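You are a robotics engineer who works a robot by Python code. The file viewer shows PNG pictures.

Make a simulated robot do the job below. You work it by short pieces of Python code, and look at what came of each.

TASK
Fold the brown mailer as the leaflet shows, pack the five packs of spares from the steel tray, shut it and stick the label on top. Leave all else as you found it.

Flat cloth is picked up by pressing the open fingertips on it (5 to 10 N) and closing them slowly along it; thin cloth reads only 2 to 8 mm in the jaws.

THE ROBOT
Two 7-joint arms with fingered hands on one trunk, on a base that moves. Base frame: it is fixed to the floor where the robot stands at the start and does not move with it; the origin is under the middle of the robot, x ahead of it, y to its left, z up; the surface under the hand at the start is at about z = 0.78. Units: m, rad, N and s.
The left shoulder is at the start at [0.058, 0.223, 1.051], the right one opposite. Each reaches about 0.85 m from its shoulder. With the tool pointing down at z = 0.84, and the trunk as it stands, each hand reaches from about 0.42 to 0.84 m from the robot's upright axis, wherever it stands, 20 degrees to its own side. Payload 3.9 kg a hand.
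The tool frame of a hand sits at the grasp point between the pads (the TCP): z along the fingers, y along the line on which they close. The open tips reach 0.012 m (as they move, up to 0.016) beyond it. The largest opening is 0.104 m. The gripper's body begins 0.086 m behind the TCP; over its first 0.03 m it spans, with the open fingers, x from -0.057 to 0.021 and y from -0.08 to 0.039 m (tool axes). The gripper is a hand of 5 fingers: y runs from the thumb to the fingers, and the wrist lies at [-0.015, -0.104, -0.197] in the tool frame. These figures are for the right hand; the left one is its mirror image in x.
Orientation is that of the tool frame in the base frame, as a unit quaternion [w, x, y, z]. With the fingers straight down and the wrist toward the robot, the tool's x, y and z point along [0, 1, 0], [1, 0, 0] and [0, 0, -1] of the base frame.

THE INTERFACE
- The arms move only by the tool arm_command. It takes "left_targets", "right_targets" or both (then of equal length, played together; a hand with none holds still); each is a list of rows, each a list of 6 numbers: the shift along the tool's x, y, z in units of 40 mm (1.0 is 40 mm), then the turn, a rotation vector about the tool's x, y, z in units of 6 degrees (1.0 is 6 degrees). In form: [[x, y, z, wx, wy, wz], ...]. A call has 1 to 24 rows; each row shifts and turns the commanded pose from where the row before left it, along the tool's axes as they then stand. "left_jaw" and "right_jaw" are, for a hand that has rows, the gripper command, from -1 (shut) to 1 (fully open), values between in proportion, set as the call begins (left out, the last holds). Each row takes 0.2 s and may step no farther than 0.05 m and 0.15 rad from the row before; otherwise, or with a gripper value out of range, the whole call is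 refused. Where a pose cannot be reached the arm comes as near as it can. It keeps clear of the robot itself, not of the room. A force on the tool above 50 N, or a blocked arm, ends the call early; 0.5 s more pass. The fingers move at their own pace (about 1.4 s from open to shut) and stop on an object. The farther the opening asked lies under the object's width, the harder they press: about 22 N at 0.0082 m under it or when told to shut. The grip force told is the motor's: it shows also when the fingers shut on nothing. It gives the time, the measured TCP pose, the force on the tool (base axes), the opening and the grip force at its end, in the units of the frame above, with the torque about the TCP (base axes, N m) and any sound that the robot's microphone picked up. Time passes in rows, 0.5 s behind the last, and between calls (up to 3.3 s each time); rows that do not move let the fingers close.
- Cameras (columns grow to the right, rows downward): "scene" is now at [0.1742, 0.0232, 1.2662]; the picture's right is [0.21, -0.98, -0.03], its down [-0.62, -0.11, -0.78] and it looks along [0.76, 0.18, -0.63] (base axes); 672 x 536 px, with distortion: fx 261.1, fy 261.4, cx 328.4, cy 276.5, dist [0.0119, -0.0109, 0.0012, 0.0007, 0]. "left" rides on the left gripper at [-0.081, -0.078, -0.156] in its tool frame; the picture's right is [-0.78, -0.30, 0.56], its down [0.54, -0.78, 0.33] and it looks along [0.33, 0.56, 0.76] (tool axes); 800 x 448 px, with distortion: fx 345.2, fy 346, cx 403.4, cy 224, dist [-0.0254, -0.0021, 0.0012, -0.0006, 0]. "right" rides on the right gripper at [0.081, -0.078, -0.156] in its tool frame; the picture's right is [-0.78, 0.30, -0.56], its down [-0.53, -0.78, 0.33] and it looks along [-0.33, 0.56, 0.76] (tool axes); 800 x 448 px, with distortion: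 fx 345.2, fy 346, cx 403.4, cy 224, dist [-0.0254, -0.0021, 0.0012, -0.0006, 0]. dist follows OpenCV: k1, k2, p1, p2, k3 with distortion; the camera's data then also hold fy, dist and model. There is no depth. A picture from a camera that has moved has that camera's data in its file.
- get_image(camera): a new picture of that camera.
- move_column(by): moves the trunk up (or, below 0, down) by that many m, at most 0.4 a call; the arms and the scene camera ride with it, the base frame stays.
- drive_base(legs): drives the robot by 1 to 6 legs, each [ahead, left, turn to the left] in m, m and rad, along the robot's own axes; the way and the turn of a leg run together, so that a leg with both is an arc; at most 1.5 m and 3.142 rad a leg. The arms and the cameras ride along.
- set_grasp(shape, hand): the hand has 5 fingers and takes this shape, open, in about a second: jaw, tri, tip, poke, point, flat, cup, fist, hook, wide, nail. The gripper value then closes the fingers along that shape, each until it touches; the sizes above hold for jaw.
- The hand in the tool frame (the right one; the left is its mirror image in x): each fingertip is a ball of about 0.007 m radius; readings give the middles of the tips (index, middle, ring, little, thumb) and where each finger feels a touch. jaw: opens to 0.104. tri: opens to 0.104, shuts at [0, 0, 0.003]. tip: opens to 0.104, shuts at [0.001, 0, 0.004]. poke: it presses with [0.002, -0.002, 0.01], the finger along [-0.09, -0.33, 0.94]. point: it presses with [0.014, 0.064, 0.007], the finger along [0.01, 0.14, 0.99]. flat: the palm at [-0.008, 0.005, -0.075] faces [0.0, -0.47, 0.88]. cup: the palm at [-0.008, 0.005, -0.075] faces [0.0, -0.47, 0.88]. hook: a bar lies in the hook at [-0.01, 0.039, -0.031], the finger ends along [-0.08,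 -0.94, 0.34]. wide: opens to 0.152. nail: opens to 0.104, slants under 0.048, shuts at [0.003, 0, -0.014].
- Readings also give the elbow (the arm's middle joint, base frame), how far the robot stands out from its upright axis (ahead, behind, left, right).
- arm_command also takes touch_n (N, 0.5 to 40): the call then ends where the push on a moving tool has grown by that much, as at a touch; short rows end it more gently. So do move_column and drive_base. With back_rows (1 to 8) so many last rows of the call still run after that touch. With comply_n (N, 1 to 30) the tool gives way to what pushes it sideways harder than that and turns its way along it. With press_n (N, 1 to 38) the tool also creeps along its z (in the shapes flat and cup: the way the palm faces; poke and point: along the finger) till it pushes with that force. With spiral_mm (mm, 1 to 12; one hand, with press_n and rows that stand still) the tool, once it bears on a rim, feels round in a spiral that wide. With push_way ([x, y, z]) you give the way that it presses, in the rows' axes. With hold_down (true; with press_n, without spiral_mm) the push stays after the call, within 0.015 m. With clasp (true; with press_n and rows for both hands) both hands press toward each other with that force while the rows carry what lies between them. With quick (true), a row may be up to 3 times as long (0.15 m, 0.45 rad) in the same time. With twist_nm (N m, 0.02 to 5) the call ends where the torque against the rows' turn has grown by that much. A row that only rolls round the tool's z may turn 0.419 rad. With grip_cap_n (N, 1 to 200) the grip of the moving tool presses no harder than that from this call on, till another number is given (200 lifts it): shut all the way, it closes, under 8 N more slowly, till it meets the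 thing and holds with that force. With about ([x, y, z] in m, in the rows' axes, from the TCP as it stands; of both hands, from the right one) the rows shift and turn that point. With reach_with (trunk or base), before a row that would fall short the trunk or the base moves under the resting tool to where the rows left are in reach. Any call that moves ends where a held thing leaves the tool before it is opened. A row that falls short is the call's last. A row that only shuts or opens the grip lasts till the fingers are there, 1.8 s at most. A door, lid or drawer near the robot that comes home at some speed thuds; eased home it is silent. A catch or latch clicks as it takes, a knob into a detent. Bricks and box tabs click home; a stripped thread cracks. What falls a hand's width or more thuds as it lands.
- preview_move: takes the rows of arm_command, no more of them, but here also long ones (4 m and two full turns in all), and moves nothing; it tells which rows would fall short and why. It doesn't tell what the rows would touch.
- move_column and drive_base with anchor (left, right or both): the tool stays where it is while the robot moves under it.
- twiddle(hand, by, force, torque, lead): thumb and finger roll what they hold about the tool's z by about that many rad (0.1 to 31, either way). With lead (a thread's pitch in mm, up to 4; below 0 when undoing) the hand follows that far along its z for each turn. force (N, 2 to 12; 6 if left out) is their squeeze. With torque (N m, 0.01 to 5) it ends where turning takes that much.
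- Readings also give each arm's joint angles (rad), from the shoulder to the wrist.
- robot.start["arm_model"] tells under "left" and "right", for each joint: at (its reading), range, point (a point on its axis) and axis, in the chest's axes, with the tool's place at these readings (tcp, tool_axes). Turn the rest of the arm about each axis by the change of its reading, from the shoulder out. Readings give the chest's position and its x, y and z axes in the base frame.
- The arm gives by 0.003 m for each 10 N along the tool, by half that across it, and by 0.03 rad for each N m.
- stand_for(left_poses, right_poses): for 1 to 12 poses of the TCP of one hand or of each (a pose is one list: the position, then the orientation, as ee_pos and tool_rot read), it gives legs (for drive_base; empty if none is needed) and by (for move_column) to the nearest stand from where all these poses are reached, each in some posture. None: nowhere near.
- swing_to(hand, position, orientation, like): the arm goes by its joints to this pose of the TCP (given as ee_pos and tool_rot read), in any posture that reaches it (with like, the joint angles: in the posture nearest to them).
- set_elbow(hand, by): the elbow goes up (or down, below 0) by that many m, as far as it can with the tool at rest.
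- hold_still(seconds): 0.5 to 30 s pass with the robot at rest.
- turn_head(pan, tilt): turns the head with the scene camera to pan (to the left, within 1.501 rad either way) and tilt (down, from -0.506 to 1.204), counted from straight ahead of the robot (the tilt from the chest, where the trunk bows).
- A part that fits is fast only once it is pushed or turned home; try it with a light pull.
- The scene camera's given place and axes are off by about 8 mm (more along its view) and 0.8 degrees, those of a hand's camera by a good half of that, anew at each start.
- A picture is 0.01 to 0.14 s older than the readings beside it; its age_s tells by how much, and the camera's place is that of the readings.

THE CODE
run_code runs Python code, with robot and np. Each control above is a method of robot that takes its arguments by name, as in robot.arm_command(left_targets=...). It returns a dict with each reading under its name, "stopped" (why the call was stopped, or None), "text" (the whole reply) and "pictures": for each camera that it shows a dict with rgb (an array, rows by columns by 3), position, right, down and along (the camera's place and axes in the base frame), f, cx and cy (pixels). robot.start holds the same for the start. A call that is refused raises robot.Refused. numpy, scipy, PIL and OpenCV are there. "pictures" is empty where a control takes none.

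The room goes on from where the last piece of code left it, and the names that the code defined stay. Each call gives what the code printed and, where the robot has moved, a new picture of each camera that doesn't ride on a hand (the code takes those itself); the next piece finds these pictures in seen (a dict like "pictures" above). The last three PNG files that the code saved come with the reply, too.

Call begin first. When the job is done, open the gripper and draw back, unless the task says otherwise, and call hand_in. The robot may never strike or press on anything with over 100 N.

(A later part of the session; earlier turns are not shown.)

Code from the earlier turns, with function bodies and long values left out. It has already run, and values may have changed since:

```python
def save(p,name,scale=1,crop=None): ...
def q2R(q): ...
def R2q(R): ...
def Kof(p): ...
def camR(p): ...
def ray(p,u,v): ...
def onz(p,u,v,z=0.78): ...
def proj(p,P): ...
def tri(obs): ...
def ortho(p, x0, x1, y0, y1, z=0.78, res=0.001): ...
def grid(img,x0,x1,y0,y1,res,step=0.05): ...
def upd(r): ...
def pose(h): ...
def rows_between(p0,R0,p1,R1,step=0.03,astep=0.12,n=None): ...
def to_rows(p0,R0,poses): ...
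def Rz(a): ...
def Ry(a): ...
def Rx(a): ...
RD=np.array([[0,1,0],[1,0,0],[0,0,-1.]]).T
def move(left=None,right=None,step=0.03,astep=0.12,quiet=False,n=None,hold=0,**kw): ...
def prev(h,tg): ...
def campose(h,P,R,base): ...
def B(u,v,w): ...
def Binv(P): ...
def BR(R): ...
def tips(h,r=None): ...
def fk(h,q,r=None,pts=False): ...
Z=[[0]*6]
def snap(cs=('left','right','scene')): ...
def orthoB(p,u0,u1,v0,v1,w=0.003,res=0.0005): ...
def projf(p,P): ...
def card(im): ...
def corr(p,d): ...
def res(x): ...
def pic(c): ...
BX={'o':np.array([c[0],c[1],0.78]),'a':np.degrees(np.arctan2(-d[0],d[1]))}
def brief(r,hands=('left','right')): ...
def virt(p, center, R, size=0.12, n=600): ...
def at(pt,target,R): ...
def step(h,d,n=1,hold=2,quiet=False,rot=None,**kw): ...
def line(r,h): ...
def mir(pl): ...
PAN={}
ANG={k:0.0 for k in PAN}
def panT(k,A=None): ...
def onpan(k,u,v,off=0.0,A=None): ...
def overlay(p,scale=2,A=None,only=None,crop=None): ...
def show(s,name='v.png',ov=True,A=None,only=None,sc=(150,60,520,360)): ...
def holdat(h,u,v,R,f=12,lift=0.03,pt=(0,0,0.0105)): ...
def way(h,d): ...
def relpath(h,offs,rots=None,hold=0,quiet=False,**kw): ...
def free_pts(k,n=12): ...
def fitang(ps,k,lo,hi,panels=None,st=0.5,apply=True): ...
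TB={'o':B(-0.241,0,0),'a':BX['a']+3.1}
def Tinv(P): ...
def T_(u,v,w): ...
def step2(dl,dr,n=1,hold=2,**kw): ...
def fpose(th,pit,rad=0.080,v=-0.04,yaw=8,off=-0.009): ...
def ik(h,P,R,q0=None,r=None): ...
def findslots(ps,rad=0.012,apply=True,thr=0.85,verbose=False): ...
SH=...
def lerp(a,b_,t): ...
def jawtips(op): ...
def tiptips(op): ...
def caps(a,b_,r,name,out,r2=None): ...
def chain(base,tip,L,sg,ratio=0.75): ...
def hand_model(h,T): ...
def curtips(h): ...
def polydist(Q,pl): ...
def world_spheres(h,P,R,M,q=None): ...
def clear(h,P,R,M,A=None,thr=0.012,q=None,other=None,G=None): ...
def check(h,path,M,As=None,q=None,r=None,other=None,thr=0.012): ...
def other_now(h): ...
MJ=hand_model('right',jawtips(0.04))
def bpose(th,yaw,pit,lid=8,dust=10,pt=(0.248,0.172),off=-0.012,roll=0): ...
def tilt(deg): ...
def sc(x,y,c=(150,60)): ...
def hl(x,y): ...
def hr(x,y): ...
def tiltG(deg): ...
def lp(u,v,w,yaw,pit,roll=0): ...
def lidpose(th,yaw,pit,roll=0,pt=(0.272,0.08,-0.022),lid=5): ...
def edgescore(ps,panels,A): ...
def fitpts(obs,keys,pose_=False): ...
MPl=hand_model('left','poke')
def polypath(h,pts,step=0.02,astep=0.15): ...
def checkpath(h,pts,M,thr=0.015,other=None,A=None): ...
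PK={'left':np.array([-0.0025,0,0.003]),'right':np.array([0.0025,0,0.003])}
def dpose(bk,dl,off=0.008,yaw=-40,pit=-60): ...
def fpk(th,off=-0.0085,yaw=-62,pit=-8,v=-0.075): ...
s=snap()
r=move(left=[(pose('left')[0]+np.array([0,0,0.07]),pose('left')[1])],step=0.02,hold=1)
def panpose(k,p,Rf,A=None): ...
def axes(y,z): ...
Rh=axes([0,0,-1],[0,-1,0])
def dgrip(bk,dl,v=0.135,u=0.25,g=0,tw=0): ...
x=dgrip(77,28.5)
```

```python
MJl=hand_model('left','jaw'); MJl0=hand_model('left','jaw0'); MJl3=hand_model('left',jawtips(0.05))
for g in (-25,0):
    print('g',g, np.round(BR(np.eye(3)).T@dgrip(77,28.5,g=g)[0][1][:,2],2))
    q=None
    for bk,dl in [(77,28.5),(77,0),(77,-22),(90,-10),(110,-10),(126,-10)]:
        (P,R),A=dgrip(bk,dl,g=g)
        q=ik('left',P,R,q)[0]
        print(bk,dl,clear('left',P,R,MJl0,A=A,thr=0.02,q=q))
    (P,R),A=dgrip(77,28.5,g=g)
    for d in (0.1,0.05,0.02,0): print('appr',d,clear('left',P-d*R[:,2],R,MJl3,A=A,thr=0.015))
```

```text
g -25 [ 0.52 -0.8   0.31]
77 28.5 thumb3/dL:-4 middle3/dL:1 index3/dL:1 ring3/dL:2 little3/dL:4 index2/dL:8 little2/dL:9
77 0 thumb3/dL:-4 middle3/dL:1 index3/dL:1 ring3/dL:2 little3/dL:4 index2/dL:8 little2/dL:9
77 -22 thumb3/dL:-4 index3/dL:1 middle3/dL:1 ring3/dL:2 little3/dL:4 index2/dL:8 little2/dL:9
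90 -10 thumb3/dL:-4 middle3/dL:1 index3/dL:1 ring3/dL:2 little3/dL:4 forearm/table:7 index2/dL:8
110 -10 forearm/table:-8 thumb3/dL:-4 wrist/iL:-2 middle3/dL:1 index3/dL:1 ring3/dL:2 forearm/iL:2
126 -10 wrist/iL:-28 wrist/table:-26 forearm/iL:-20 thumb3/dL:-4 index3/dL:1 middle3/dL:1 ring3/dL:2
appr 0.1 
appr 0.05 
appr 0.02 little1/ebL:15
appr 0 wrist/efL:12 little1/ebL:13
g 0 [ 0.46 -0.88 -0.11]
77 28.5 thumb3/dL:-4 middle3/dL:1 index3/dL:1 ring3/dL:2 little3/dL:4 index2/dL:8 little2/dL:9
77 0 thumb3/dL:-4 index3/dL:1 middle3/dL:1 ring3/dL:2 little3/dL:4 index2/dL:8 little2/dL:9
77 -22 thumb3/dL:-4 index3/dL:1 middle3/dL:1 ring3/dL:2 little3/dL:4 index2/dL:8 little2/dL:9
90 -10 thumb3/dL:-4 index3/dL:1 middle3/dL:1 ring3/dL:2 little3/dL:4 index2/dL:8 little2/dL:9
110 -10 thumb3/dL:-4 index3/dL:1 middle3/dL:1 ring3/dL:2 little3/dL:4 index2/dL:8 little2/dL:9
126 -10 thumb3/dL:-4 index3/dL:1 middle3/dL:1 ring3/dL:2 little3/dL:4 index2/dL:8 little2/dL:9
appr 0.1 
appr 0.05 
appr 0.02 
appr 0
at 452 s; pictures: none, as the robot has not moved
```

```python
(P,R),A=dgrip(77,28.5)
R0=pose('left')[1]
from scipy.spatial.transform import Rotation as Rot, Slerp
def slerp(Ra,Rb,t): return Slerp([0,1],Rot.from_matrix([Ra,Rb]))([t]).as_matrix()[0]
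pts=[(B(-0.08,0.08,0.2),slerp(R0,R,0.3)),(B(-0.02,0.22,0.2),slerp(R0,R,0.7)),(P-0.11*R[:,2],R)]
print(checkpath('left',pts,MPl))
r=move(left=pts,step=0.03,hold=1)
r=robot.set_grasp(shape='jaw',hand='left'); upd(r)
r=move(left=[(P-0.075*R[:,2],R)],step=0.02,hold=3,left_jaw=0.1)
s=snap(); show(s,'v.png')
```

```text
path checked, 0 remarks; end q [ 1.05  1.34 -1.31  2.06  2.45  0.07  0.52]
0
t=456.7 stopped=None
 left tcp=[0.0553 0.2289 0.1867] idx=[0.0582 0.2268 0.1884] thb=[0.0354 0.2635 0.1972] F=[ 1.  -0.1  0. ] op=0.0000 gf=0.1
  right_still pressing with: 13
  right_touch: [[0.0019, 0.0567, 0.0104], None, None, None, [0.0029, -0.0576, 0.0105]]
t=459.1 stopped=None
 left tcp=[0.0658 0.1966 0.1819] idx=[0.098  0.2099 0.1803] thb=[0.0383 0.1777 0.1883] F=[ 0.1 -0.1 -0. ] op=0.0557 gf=0.1
  right_still pressing with: 13
  right_touch: [[0.0022, 0.0565, 0.0104], None, None, None, [0.0028, -0.0582, 0.0097]]
at 459 s; pictures: scene, s_v.png, v.png
```

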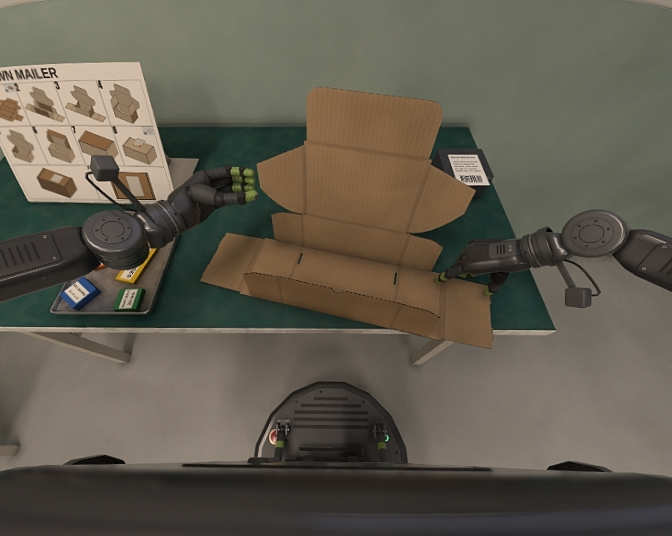

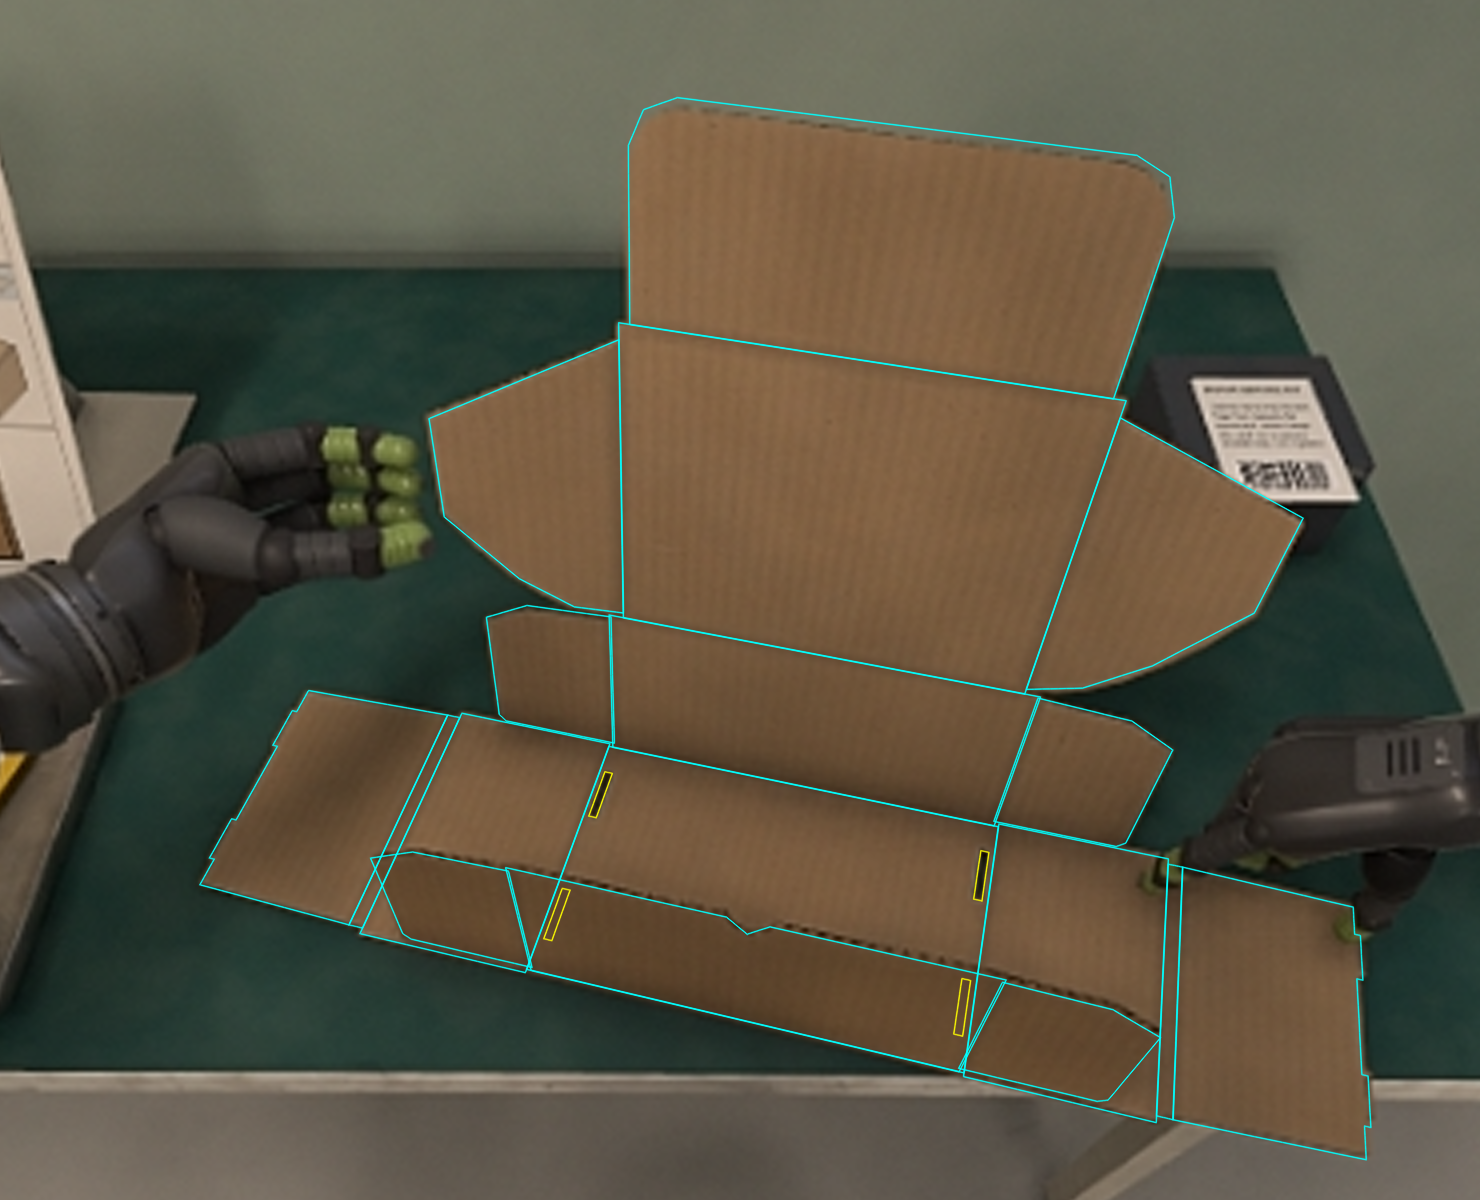

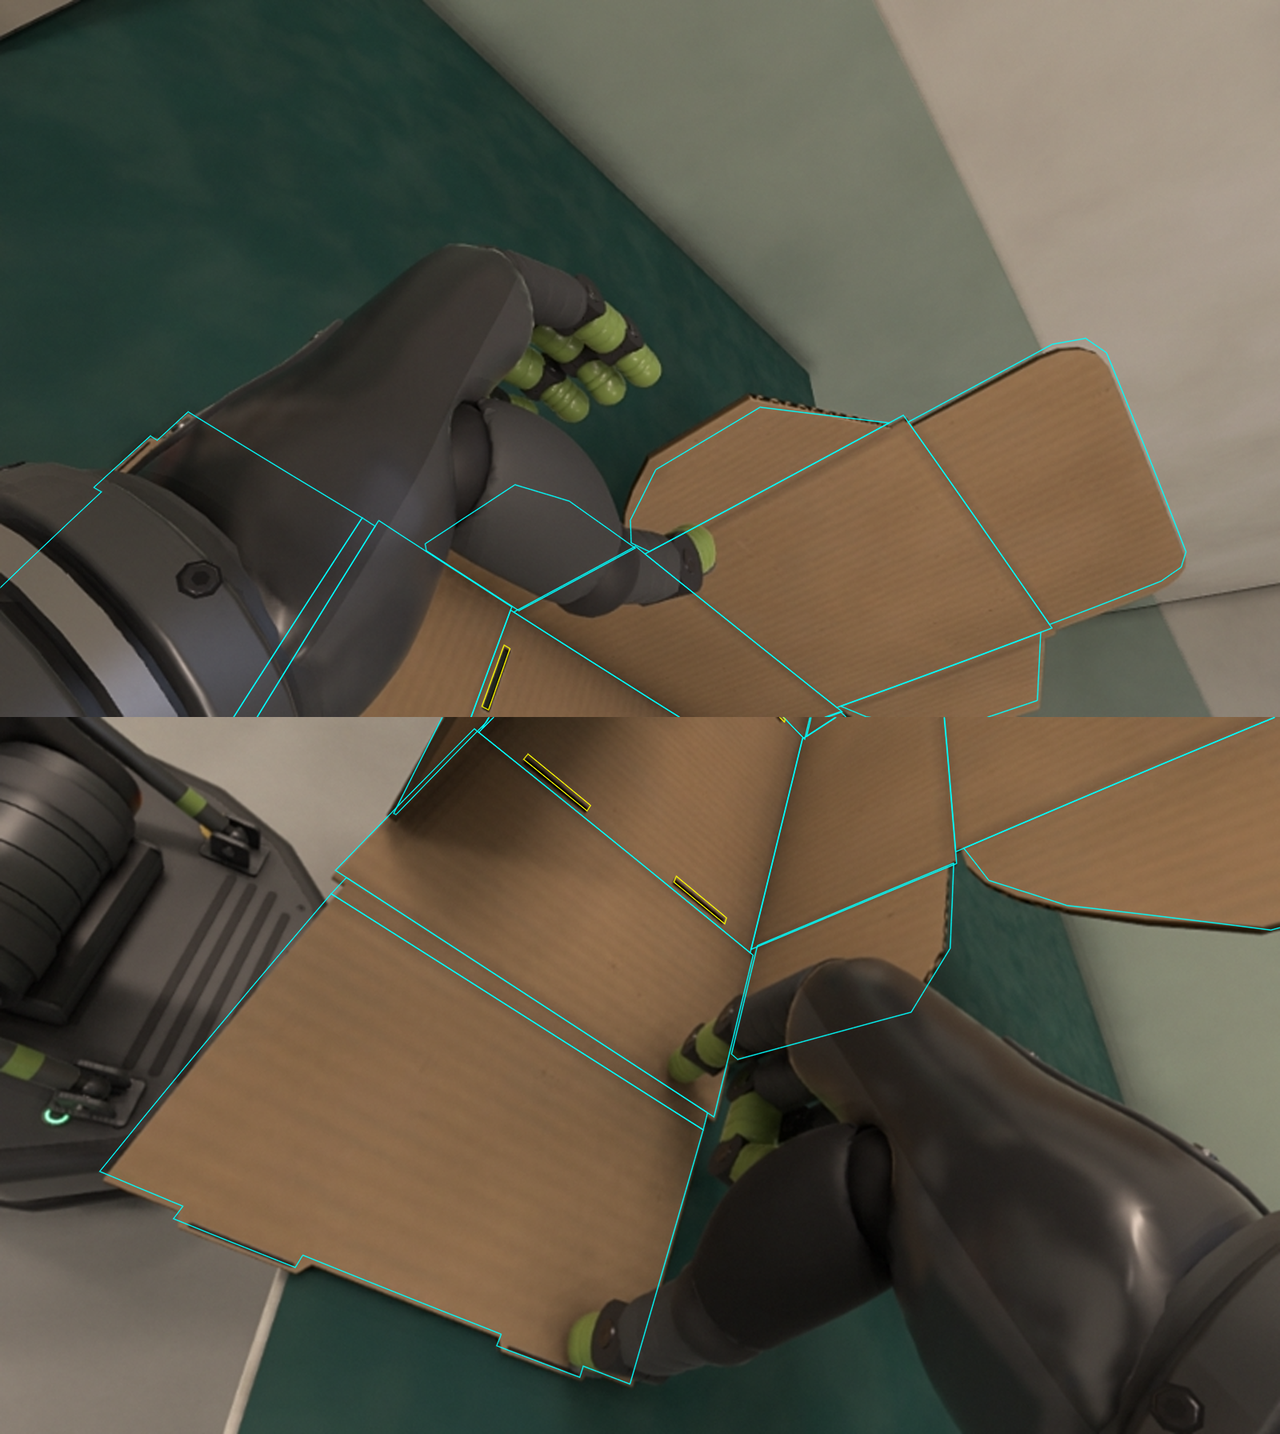

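```python
print(fitang(s,'dL',10,35,['dL']))
(P,R),A=dgrip(77,ANG['dL'],v=0.14)
r=move(left=[(P,R)],step=0.015,hold=1)
r=robot.arm_command(left_targets=[Z],left_jaw=-1,grip_cap_n=14); upd(r); print(line(r,'left'))
r=move(left=[dgrip(78,d,v=0.14)[0] for d in (15,5,-5,-15,-22)],step=0.01,astep=0.08,hold=2)
print(r['left_wrist_torque'])
s=snap(); show(s,'v.png',A=dict(ANG,back=78,dL=-22))
```

```text
dL -> 24.5 score 22.9 median 15.9
24.5
t=460.5 stopped=None
 left tcp=[0.1032 0.1391 0.174 ] idx=[0.1376 0.1511 0.1719] thb=[0.0724 0.1213 0.1812] F=[ 1.1 -0.7  0.2] op=0.0577 gf=0.1
  right_still pressing with: 13
  right_touch: [[0.0026, 0.0559, 0.0099], None, None, None, [0.0026, -0.0576, 0.0094]]
Traceback (most recent call last):
  File "code87", line 4, in <module>
    r=robot.arm_command(left_targets=[Z],left_jaw=-1,grip_cap_n=14); upd(r); print(line(r,'left'))
Refused: a row must be a list of 6 entries
at 461 s; pictures: scene
```

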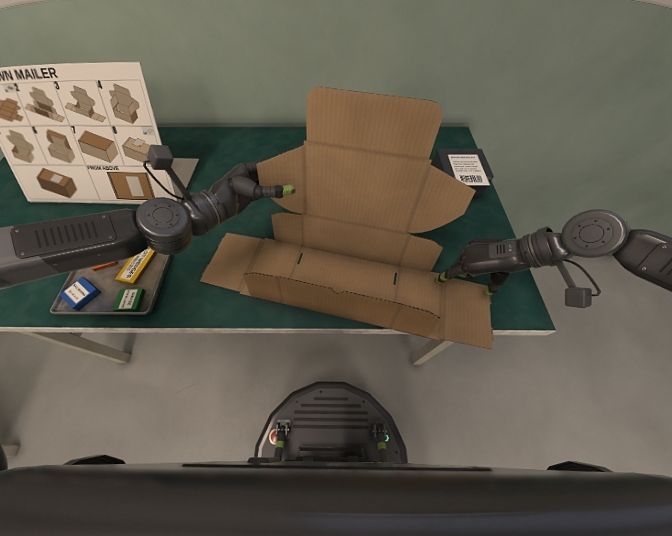

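```python
print(Z)
Z0=[0,0,0,0,0,0]
def grip(h,j,n=1,**kw):
    r=robot.arm_command(**{h+'_targets':[Z0]*n,h+'_jaw':j},**kw); upd(r); print(r['stopped'],line(r,h), r.get(h+'_touch')); return r
r=grip('left',-1,grip_cap_n=14)
r=move(left=[dgrip(78,d,v=0.14)[0] for d in (15,5,-5,-15,-22)],step=0.01,astep=0.08,hold=2)
print(r['left_wrist_torque'])
s=snap(); show(s,'v.png',A=dict(ANG,back=78,dL=-22))
```

```text
[[0, 0, 0, 0, 0, 0]]
l tcp [0.1035 0.1381 0.1727] idx [0.1093 0.1353 0.1767] thb [0.0967 0.1317 0.1736] F [-0.  0.  0.]  {'left_touch': [[-0.0056, -0.001, 0.0046], [0.0106, -0.0005, 0.0027], [0.0276, -0.002, -0.0007], [0.043, -0.0022, -0.0123], [-0.0001, -0.0038, 0.0029]]}
None None [[-0.0056, -0.001, 0.0046], [0.0106, -0.0005, 0.0027], [0.0276, -0.002, -0.0007], [0.043, -0.0022, -0.0123], [-0.0001, -0.0038, 0.0029]]
t=467.1 stopped=None
 left tcp=[0.1254 0.1368 0.1721] idx=[0.1278 0.1315 0.1769] thb=[0.1154 0.1373 0.1757] F=[-0.7 -0.9  0.1] op=0.0000 gf=14.3
  left_touch: [[-0.0064, -0.0009, 0.0044], [0.0102, -0.002, 0.0035], [0.0272, -0.003, 0.0007], None, [-0.0014, -0.0054, 0.0018]]
  right_still pressing with: 13
  right_touch: [[0.0021, 0.056, 0.011], None, None, None, [0.0023, -0.0564, 0.0097]]
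[0.01, -0.02, 0.02]
at 467 s; pictures: scene, s_v.png, v.png
```

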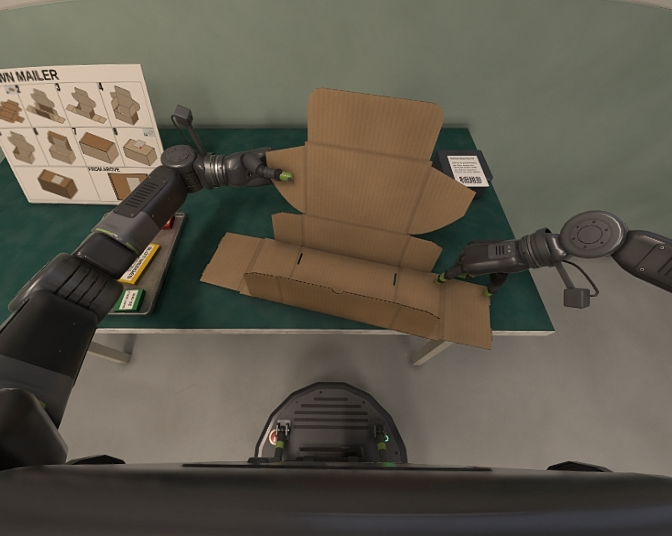

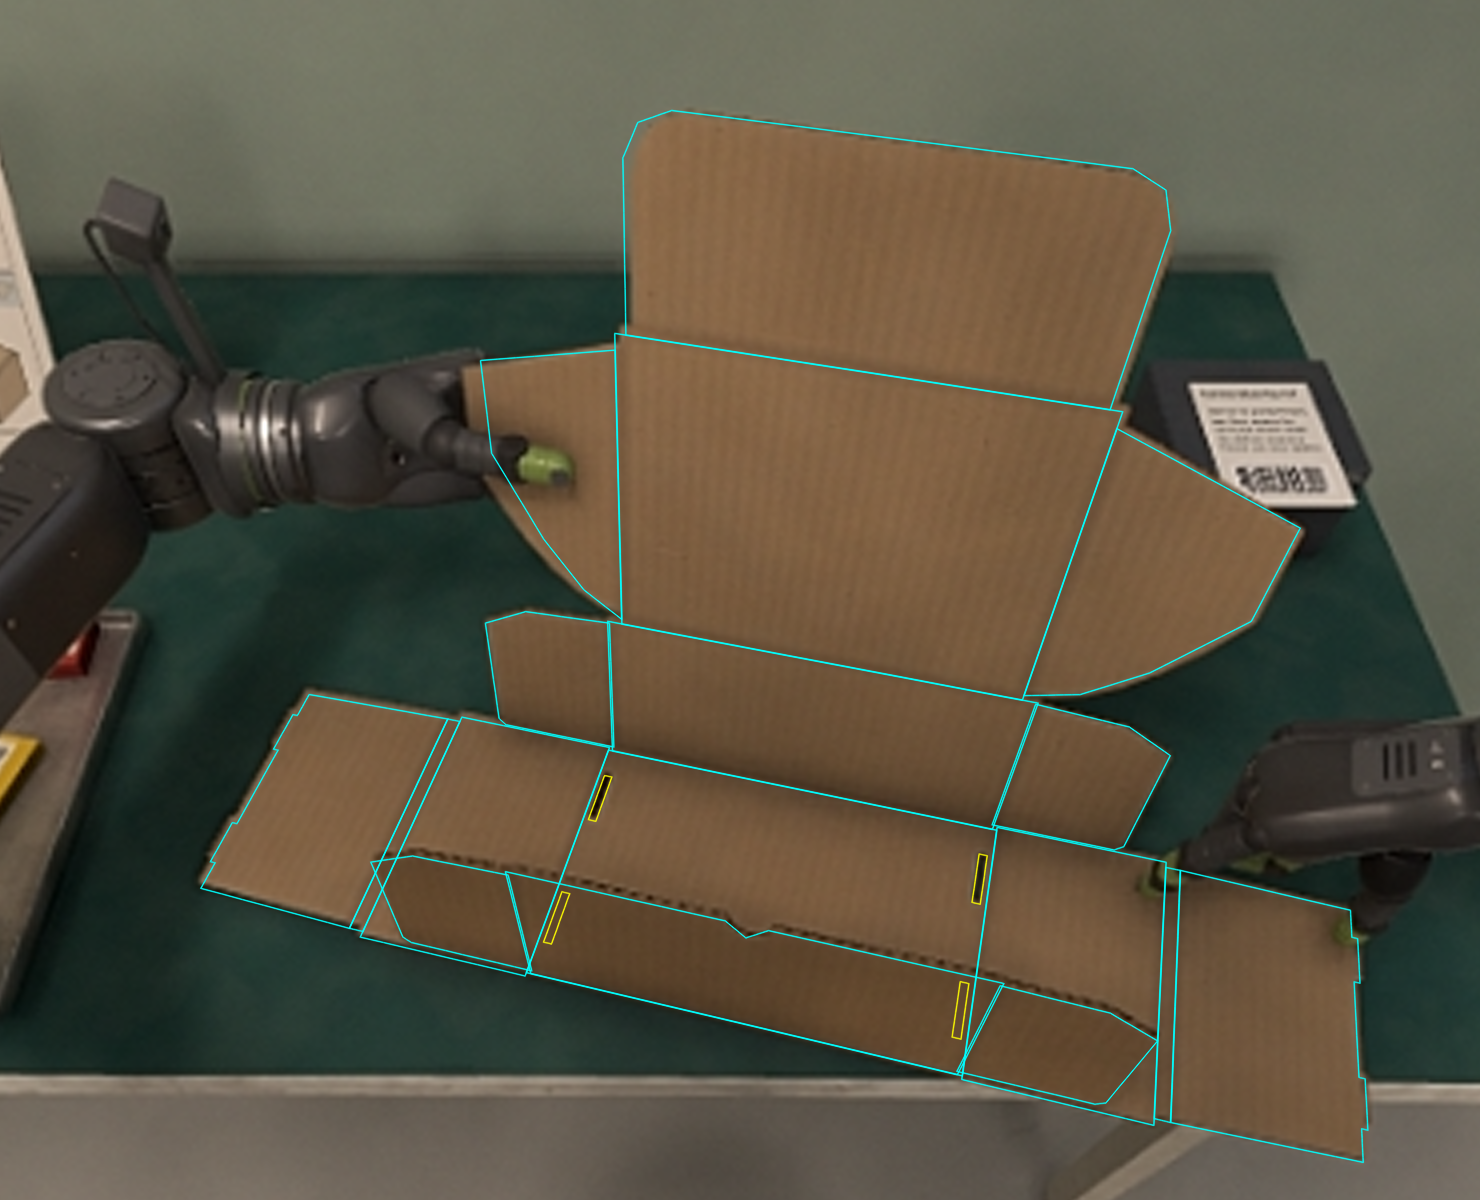

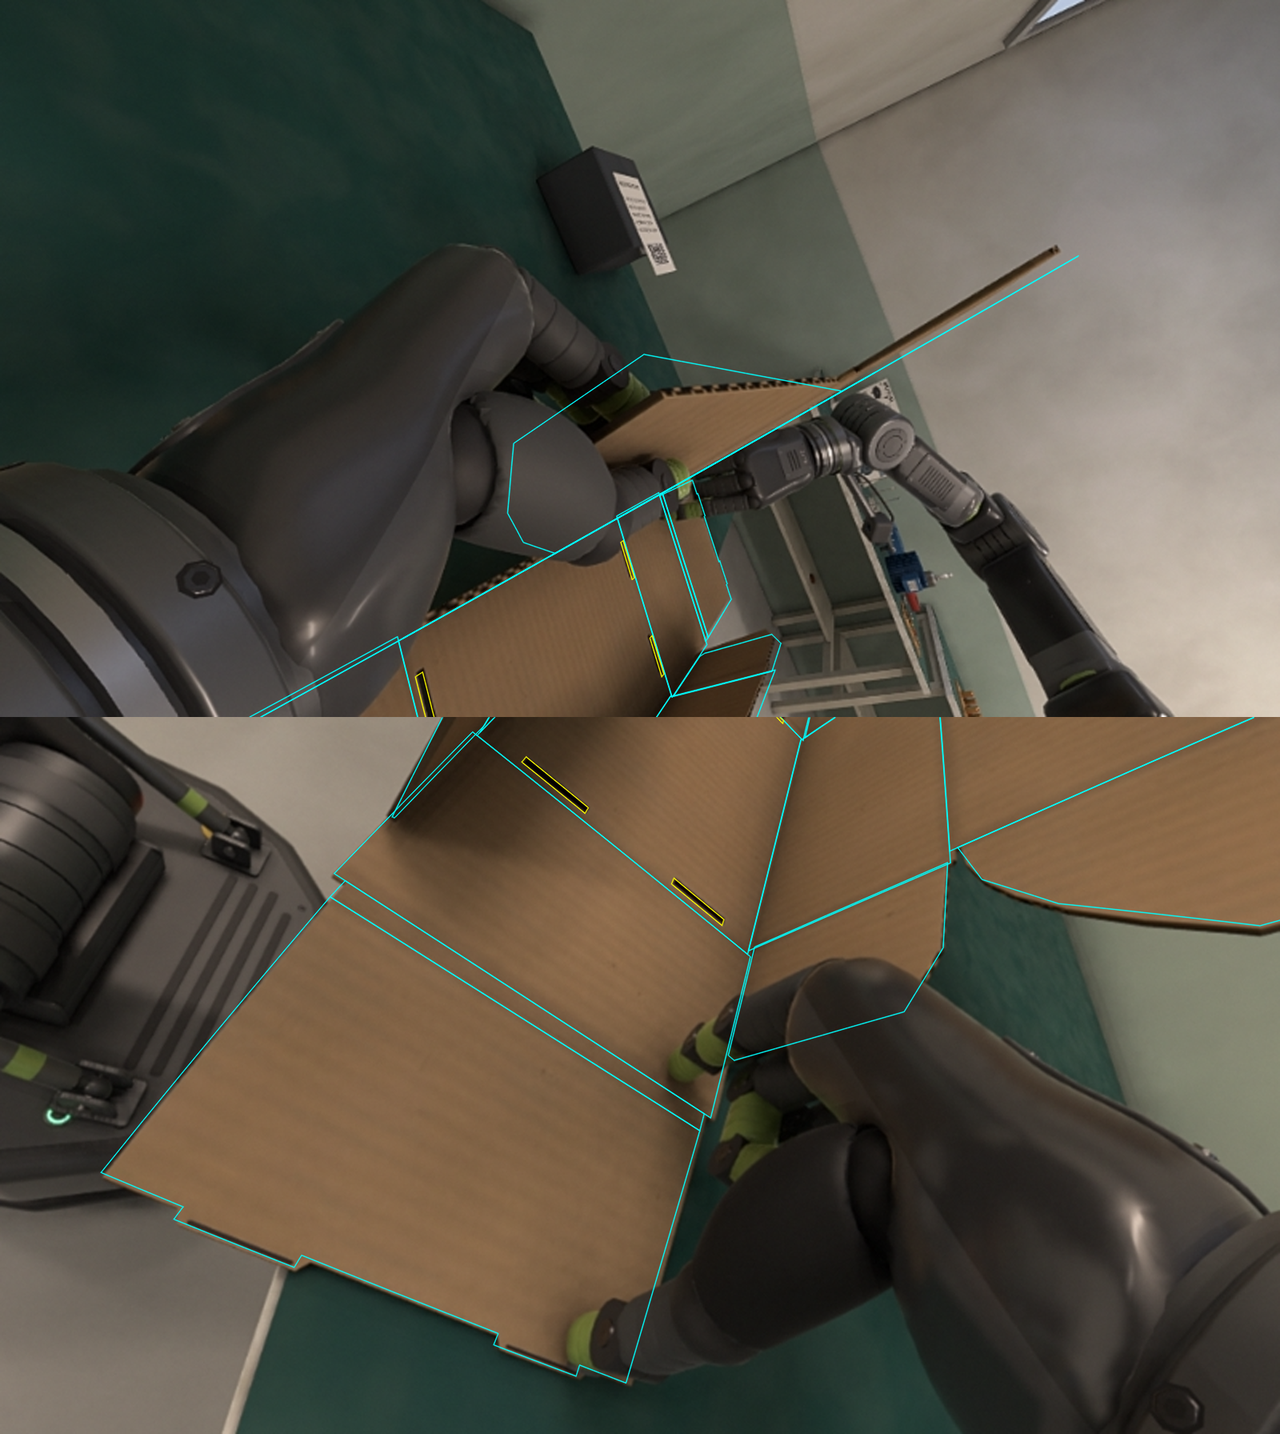

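```python
pts=[dgrip(b,-22,v=0.14)[0] for b in (85,92,99,106,113)]
print(checkpath('left',pts,MJl0,A=dict(ANG,back=60)))
r=move(left=pts,step=0.012,astep=0.08,hold=2)
print(r['left_wrist_torque'])
s=snap(); show(s,'v.png',A=dict(ANG,back=113,dL=-12))
```

```text
0 [0.115 0.137 0.173]  little3/dL:-8 ring2/dL:-7 middle2/dL:-7 index2/dL:-7 index1/dL:-7 ring3/dL:-4 little2/dL:-0
  1 [0.105 0.137 0.175]  ring2/dL:-9 middle2/dL:-9 index1/dL:-8 little2/dL:-7 little3/dL:-7 middle1/dL:-6 index2/dL:-3
  2 [0.094 0.137 0.176]  middle1/dL:-10 index1/dL:-9 little2/dL:-8 ring1/dL:-7 ring2/dL:-7 middle2/dL:-4 little3/dL:-3
  3 [0.084 0.137 0.177]  ring1/dL:-9 middle1/dL:-8 little2/dL:-5 ring2/dL:-4 little1/dL:-2 index1/dL:0 little3/dL:5
  4 [0.073 0.137 0.177]  ring1/dL:-8 middle1/dL:-5 little1/dL:0 little2/dL:1 ring2/dL:5 index1/dL:10 little3/dL:12
  5 [0.062 0.137 0.177]  ring1/dL:-0 middle1/dL:5 little1/dL:7 little2/dL:8 ring2/dL:13 palm/dL:14
  6 [0.052 0.137 0.175]  ring1/dL:9
path checked, 7 remarks; end q [ 0.69  0.72 -0.64  1.48  2.54 -1.16 -0.35]
7
t=469.8 stopped=None
 left tcp=[0.0196 0.1368 0.1676] idx=[0.0187 0.1314 0.1729] thb=[0.0093 0.1373 0.1648] F=[0.3 1.5 0.5] op=0.0000 gf=14.2
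  left_touch: [[-0.0064, -0.0013, 0.0046], [0.0098, -0.0019, 0.0041], [0.0268, -0.0024, 0.0014], None, [-0.001, -0.0054, 0.0018]]
  right_still pressing with: 13
  right_touch: [[0.0038, 0.0559, 0.0096], None, None, None, [0.0034, -0.0579, 0.0094]]
[0.0, 0.01, 0.05]
at 470 s; pictures: scene, s_v.png, v.png
```

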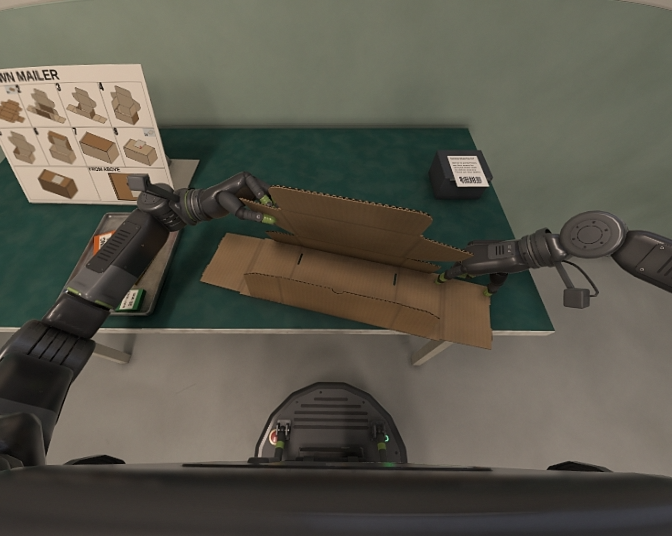

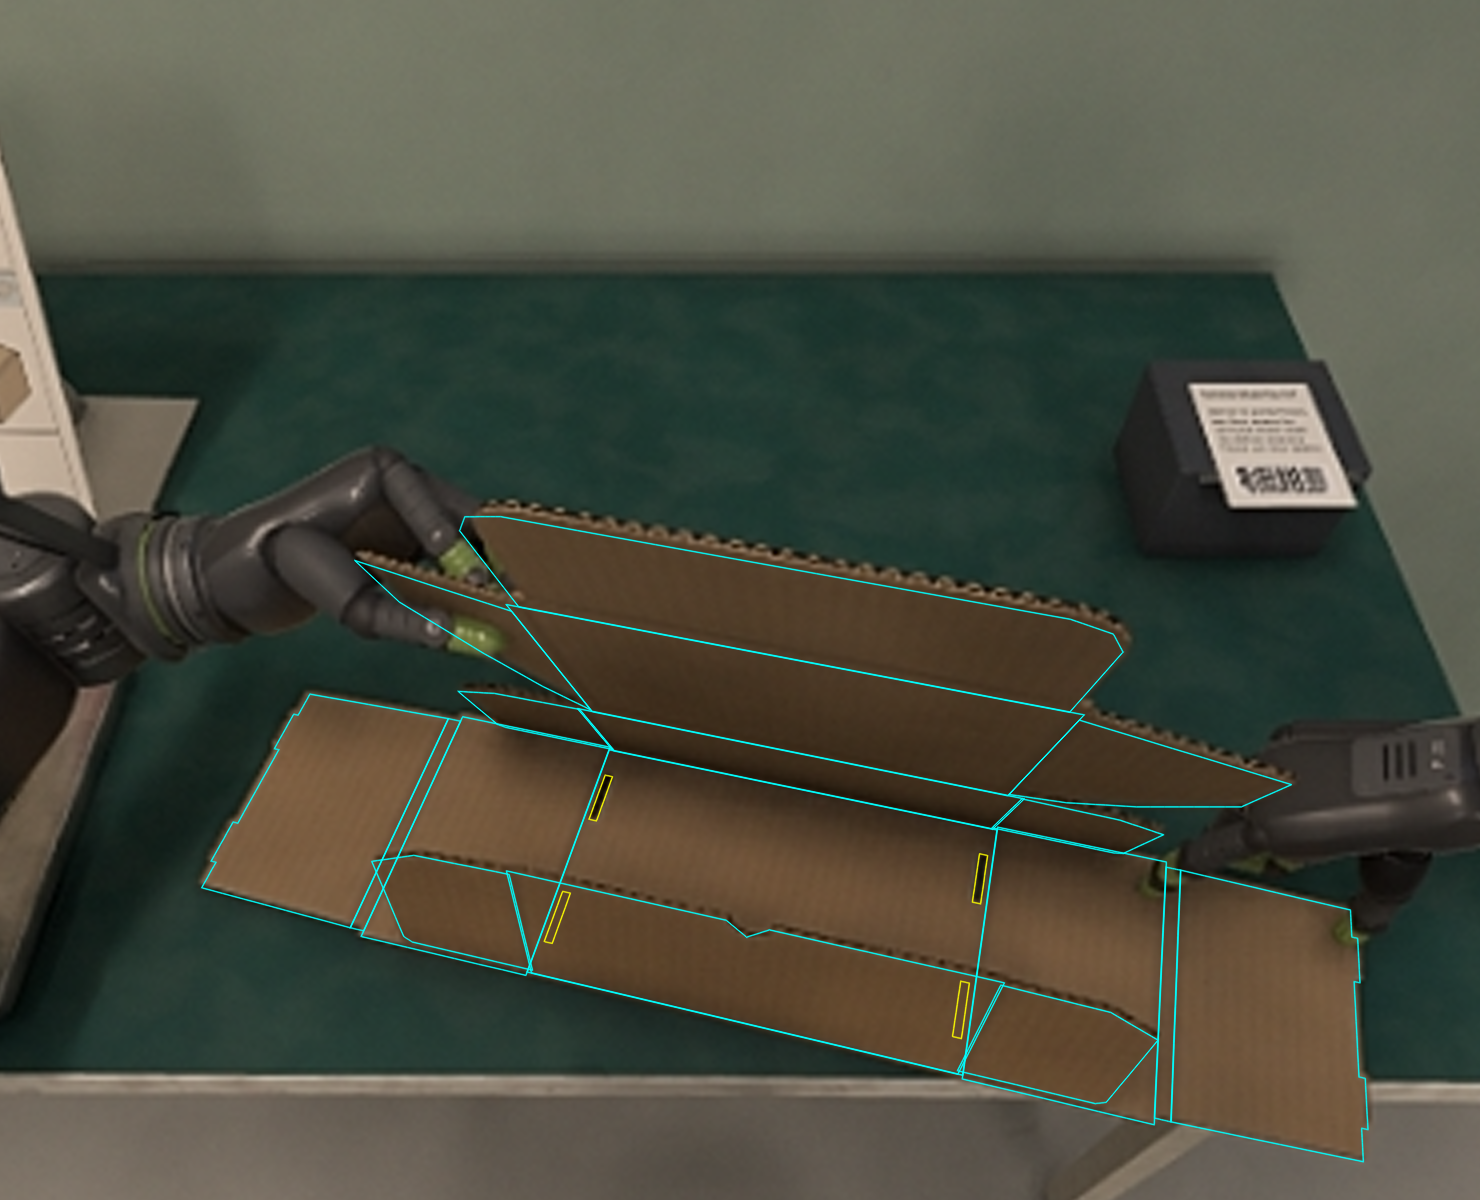

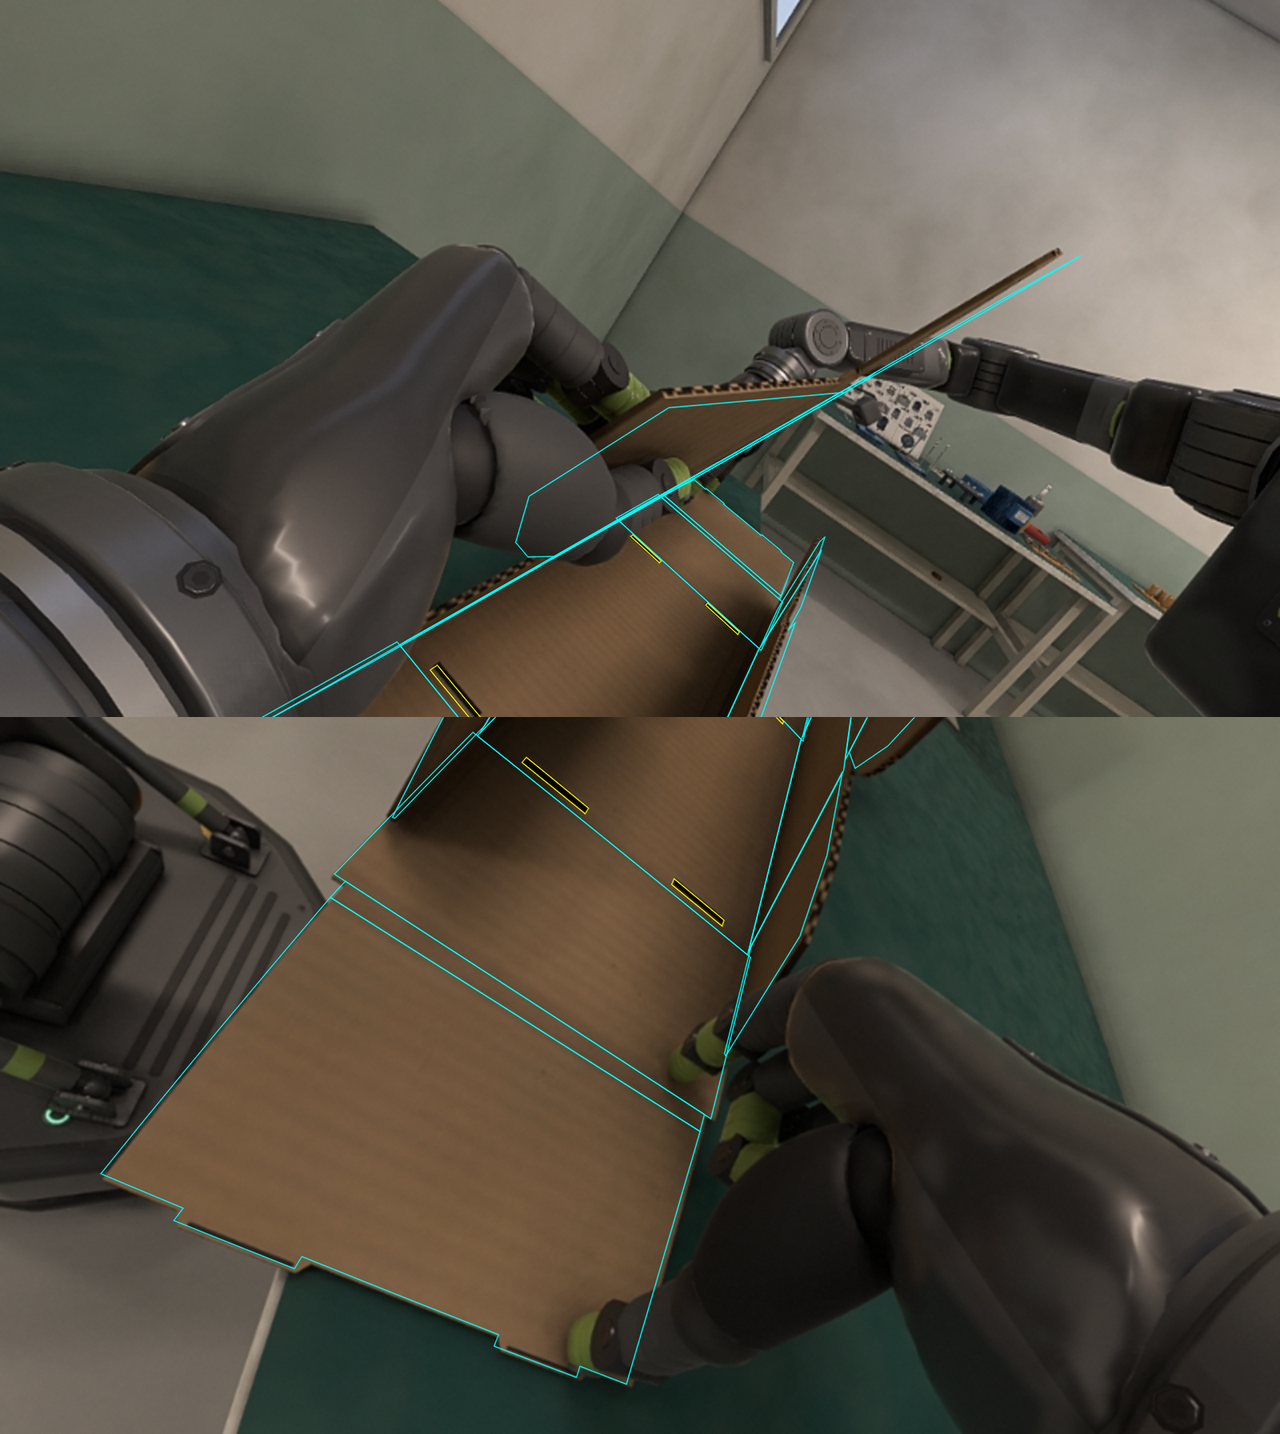

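```python
def dgrip2(bk,ld,dl=-22,v=0.14,u=0.25):
    A=dict(ANG,back=bk,lid=ld,dL=dl)
    return panpose('dL',(u,v,0),Rh,A)
r=move(left=[dgrip2(116,-8),dgrip2(119,-16),dgrip2(122,-26)],step=0.008,astep=0.06,hold=2)
print(r['left_wrist_torque'])
s=snap()
ANG.update(back=120,lid=-22,dL=-14)
print(fitang(s,'back',105,130,['back','ebL','ebR'])); print(fitang(s,'lid',-35,5,['lid','tuck','dR']))
show(s,'v.png')
```

```text
t=471.6 stopped=None
 left tcp=[0.0322 0.1381 0.1678] idx=[0.0315 0.1341 0.1745] thb=[0.0204 0.1396 0.1688] F=[-0.1 -0.1  6.8] op=0.0000 gf=14.1
  left_touch: [[-0.0072, -0.0027, 0.0049], [0.0103, -0.001, 0.0044], [0.0273, 0.0006, 0.0013], [0.0424, -0.001, -0.0116], [-0.0013, -0.0063, 0.0014]]
  right_still pressing with: 13
  right_touch: [[0.0019, 0.0559, 0.01], None, None, None, [0.0033, -0.0576, 0.0099]]
[-0.06, -0.23, 0.08]
back -> 124.5 score 50.7 median 34.3
124.5
lid -> -27.5 score 47.7 median 24.6
-27.5
at 472 s; pictures: scene, s_v.png, v.png
```

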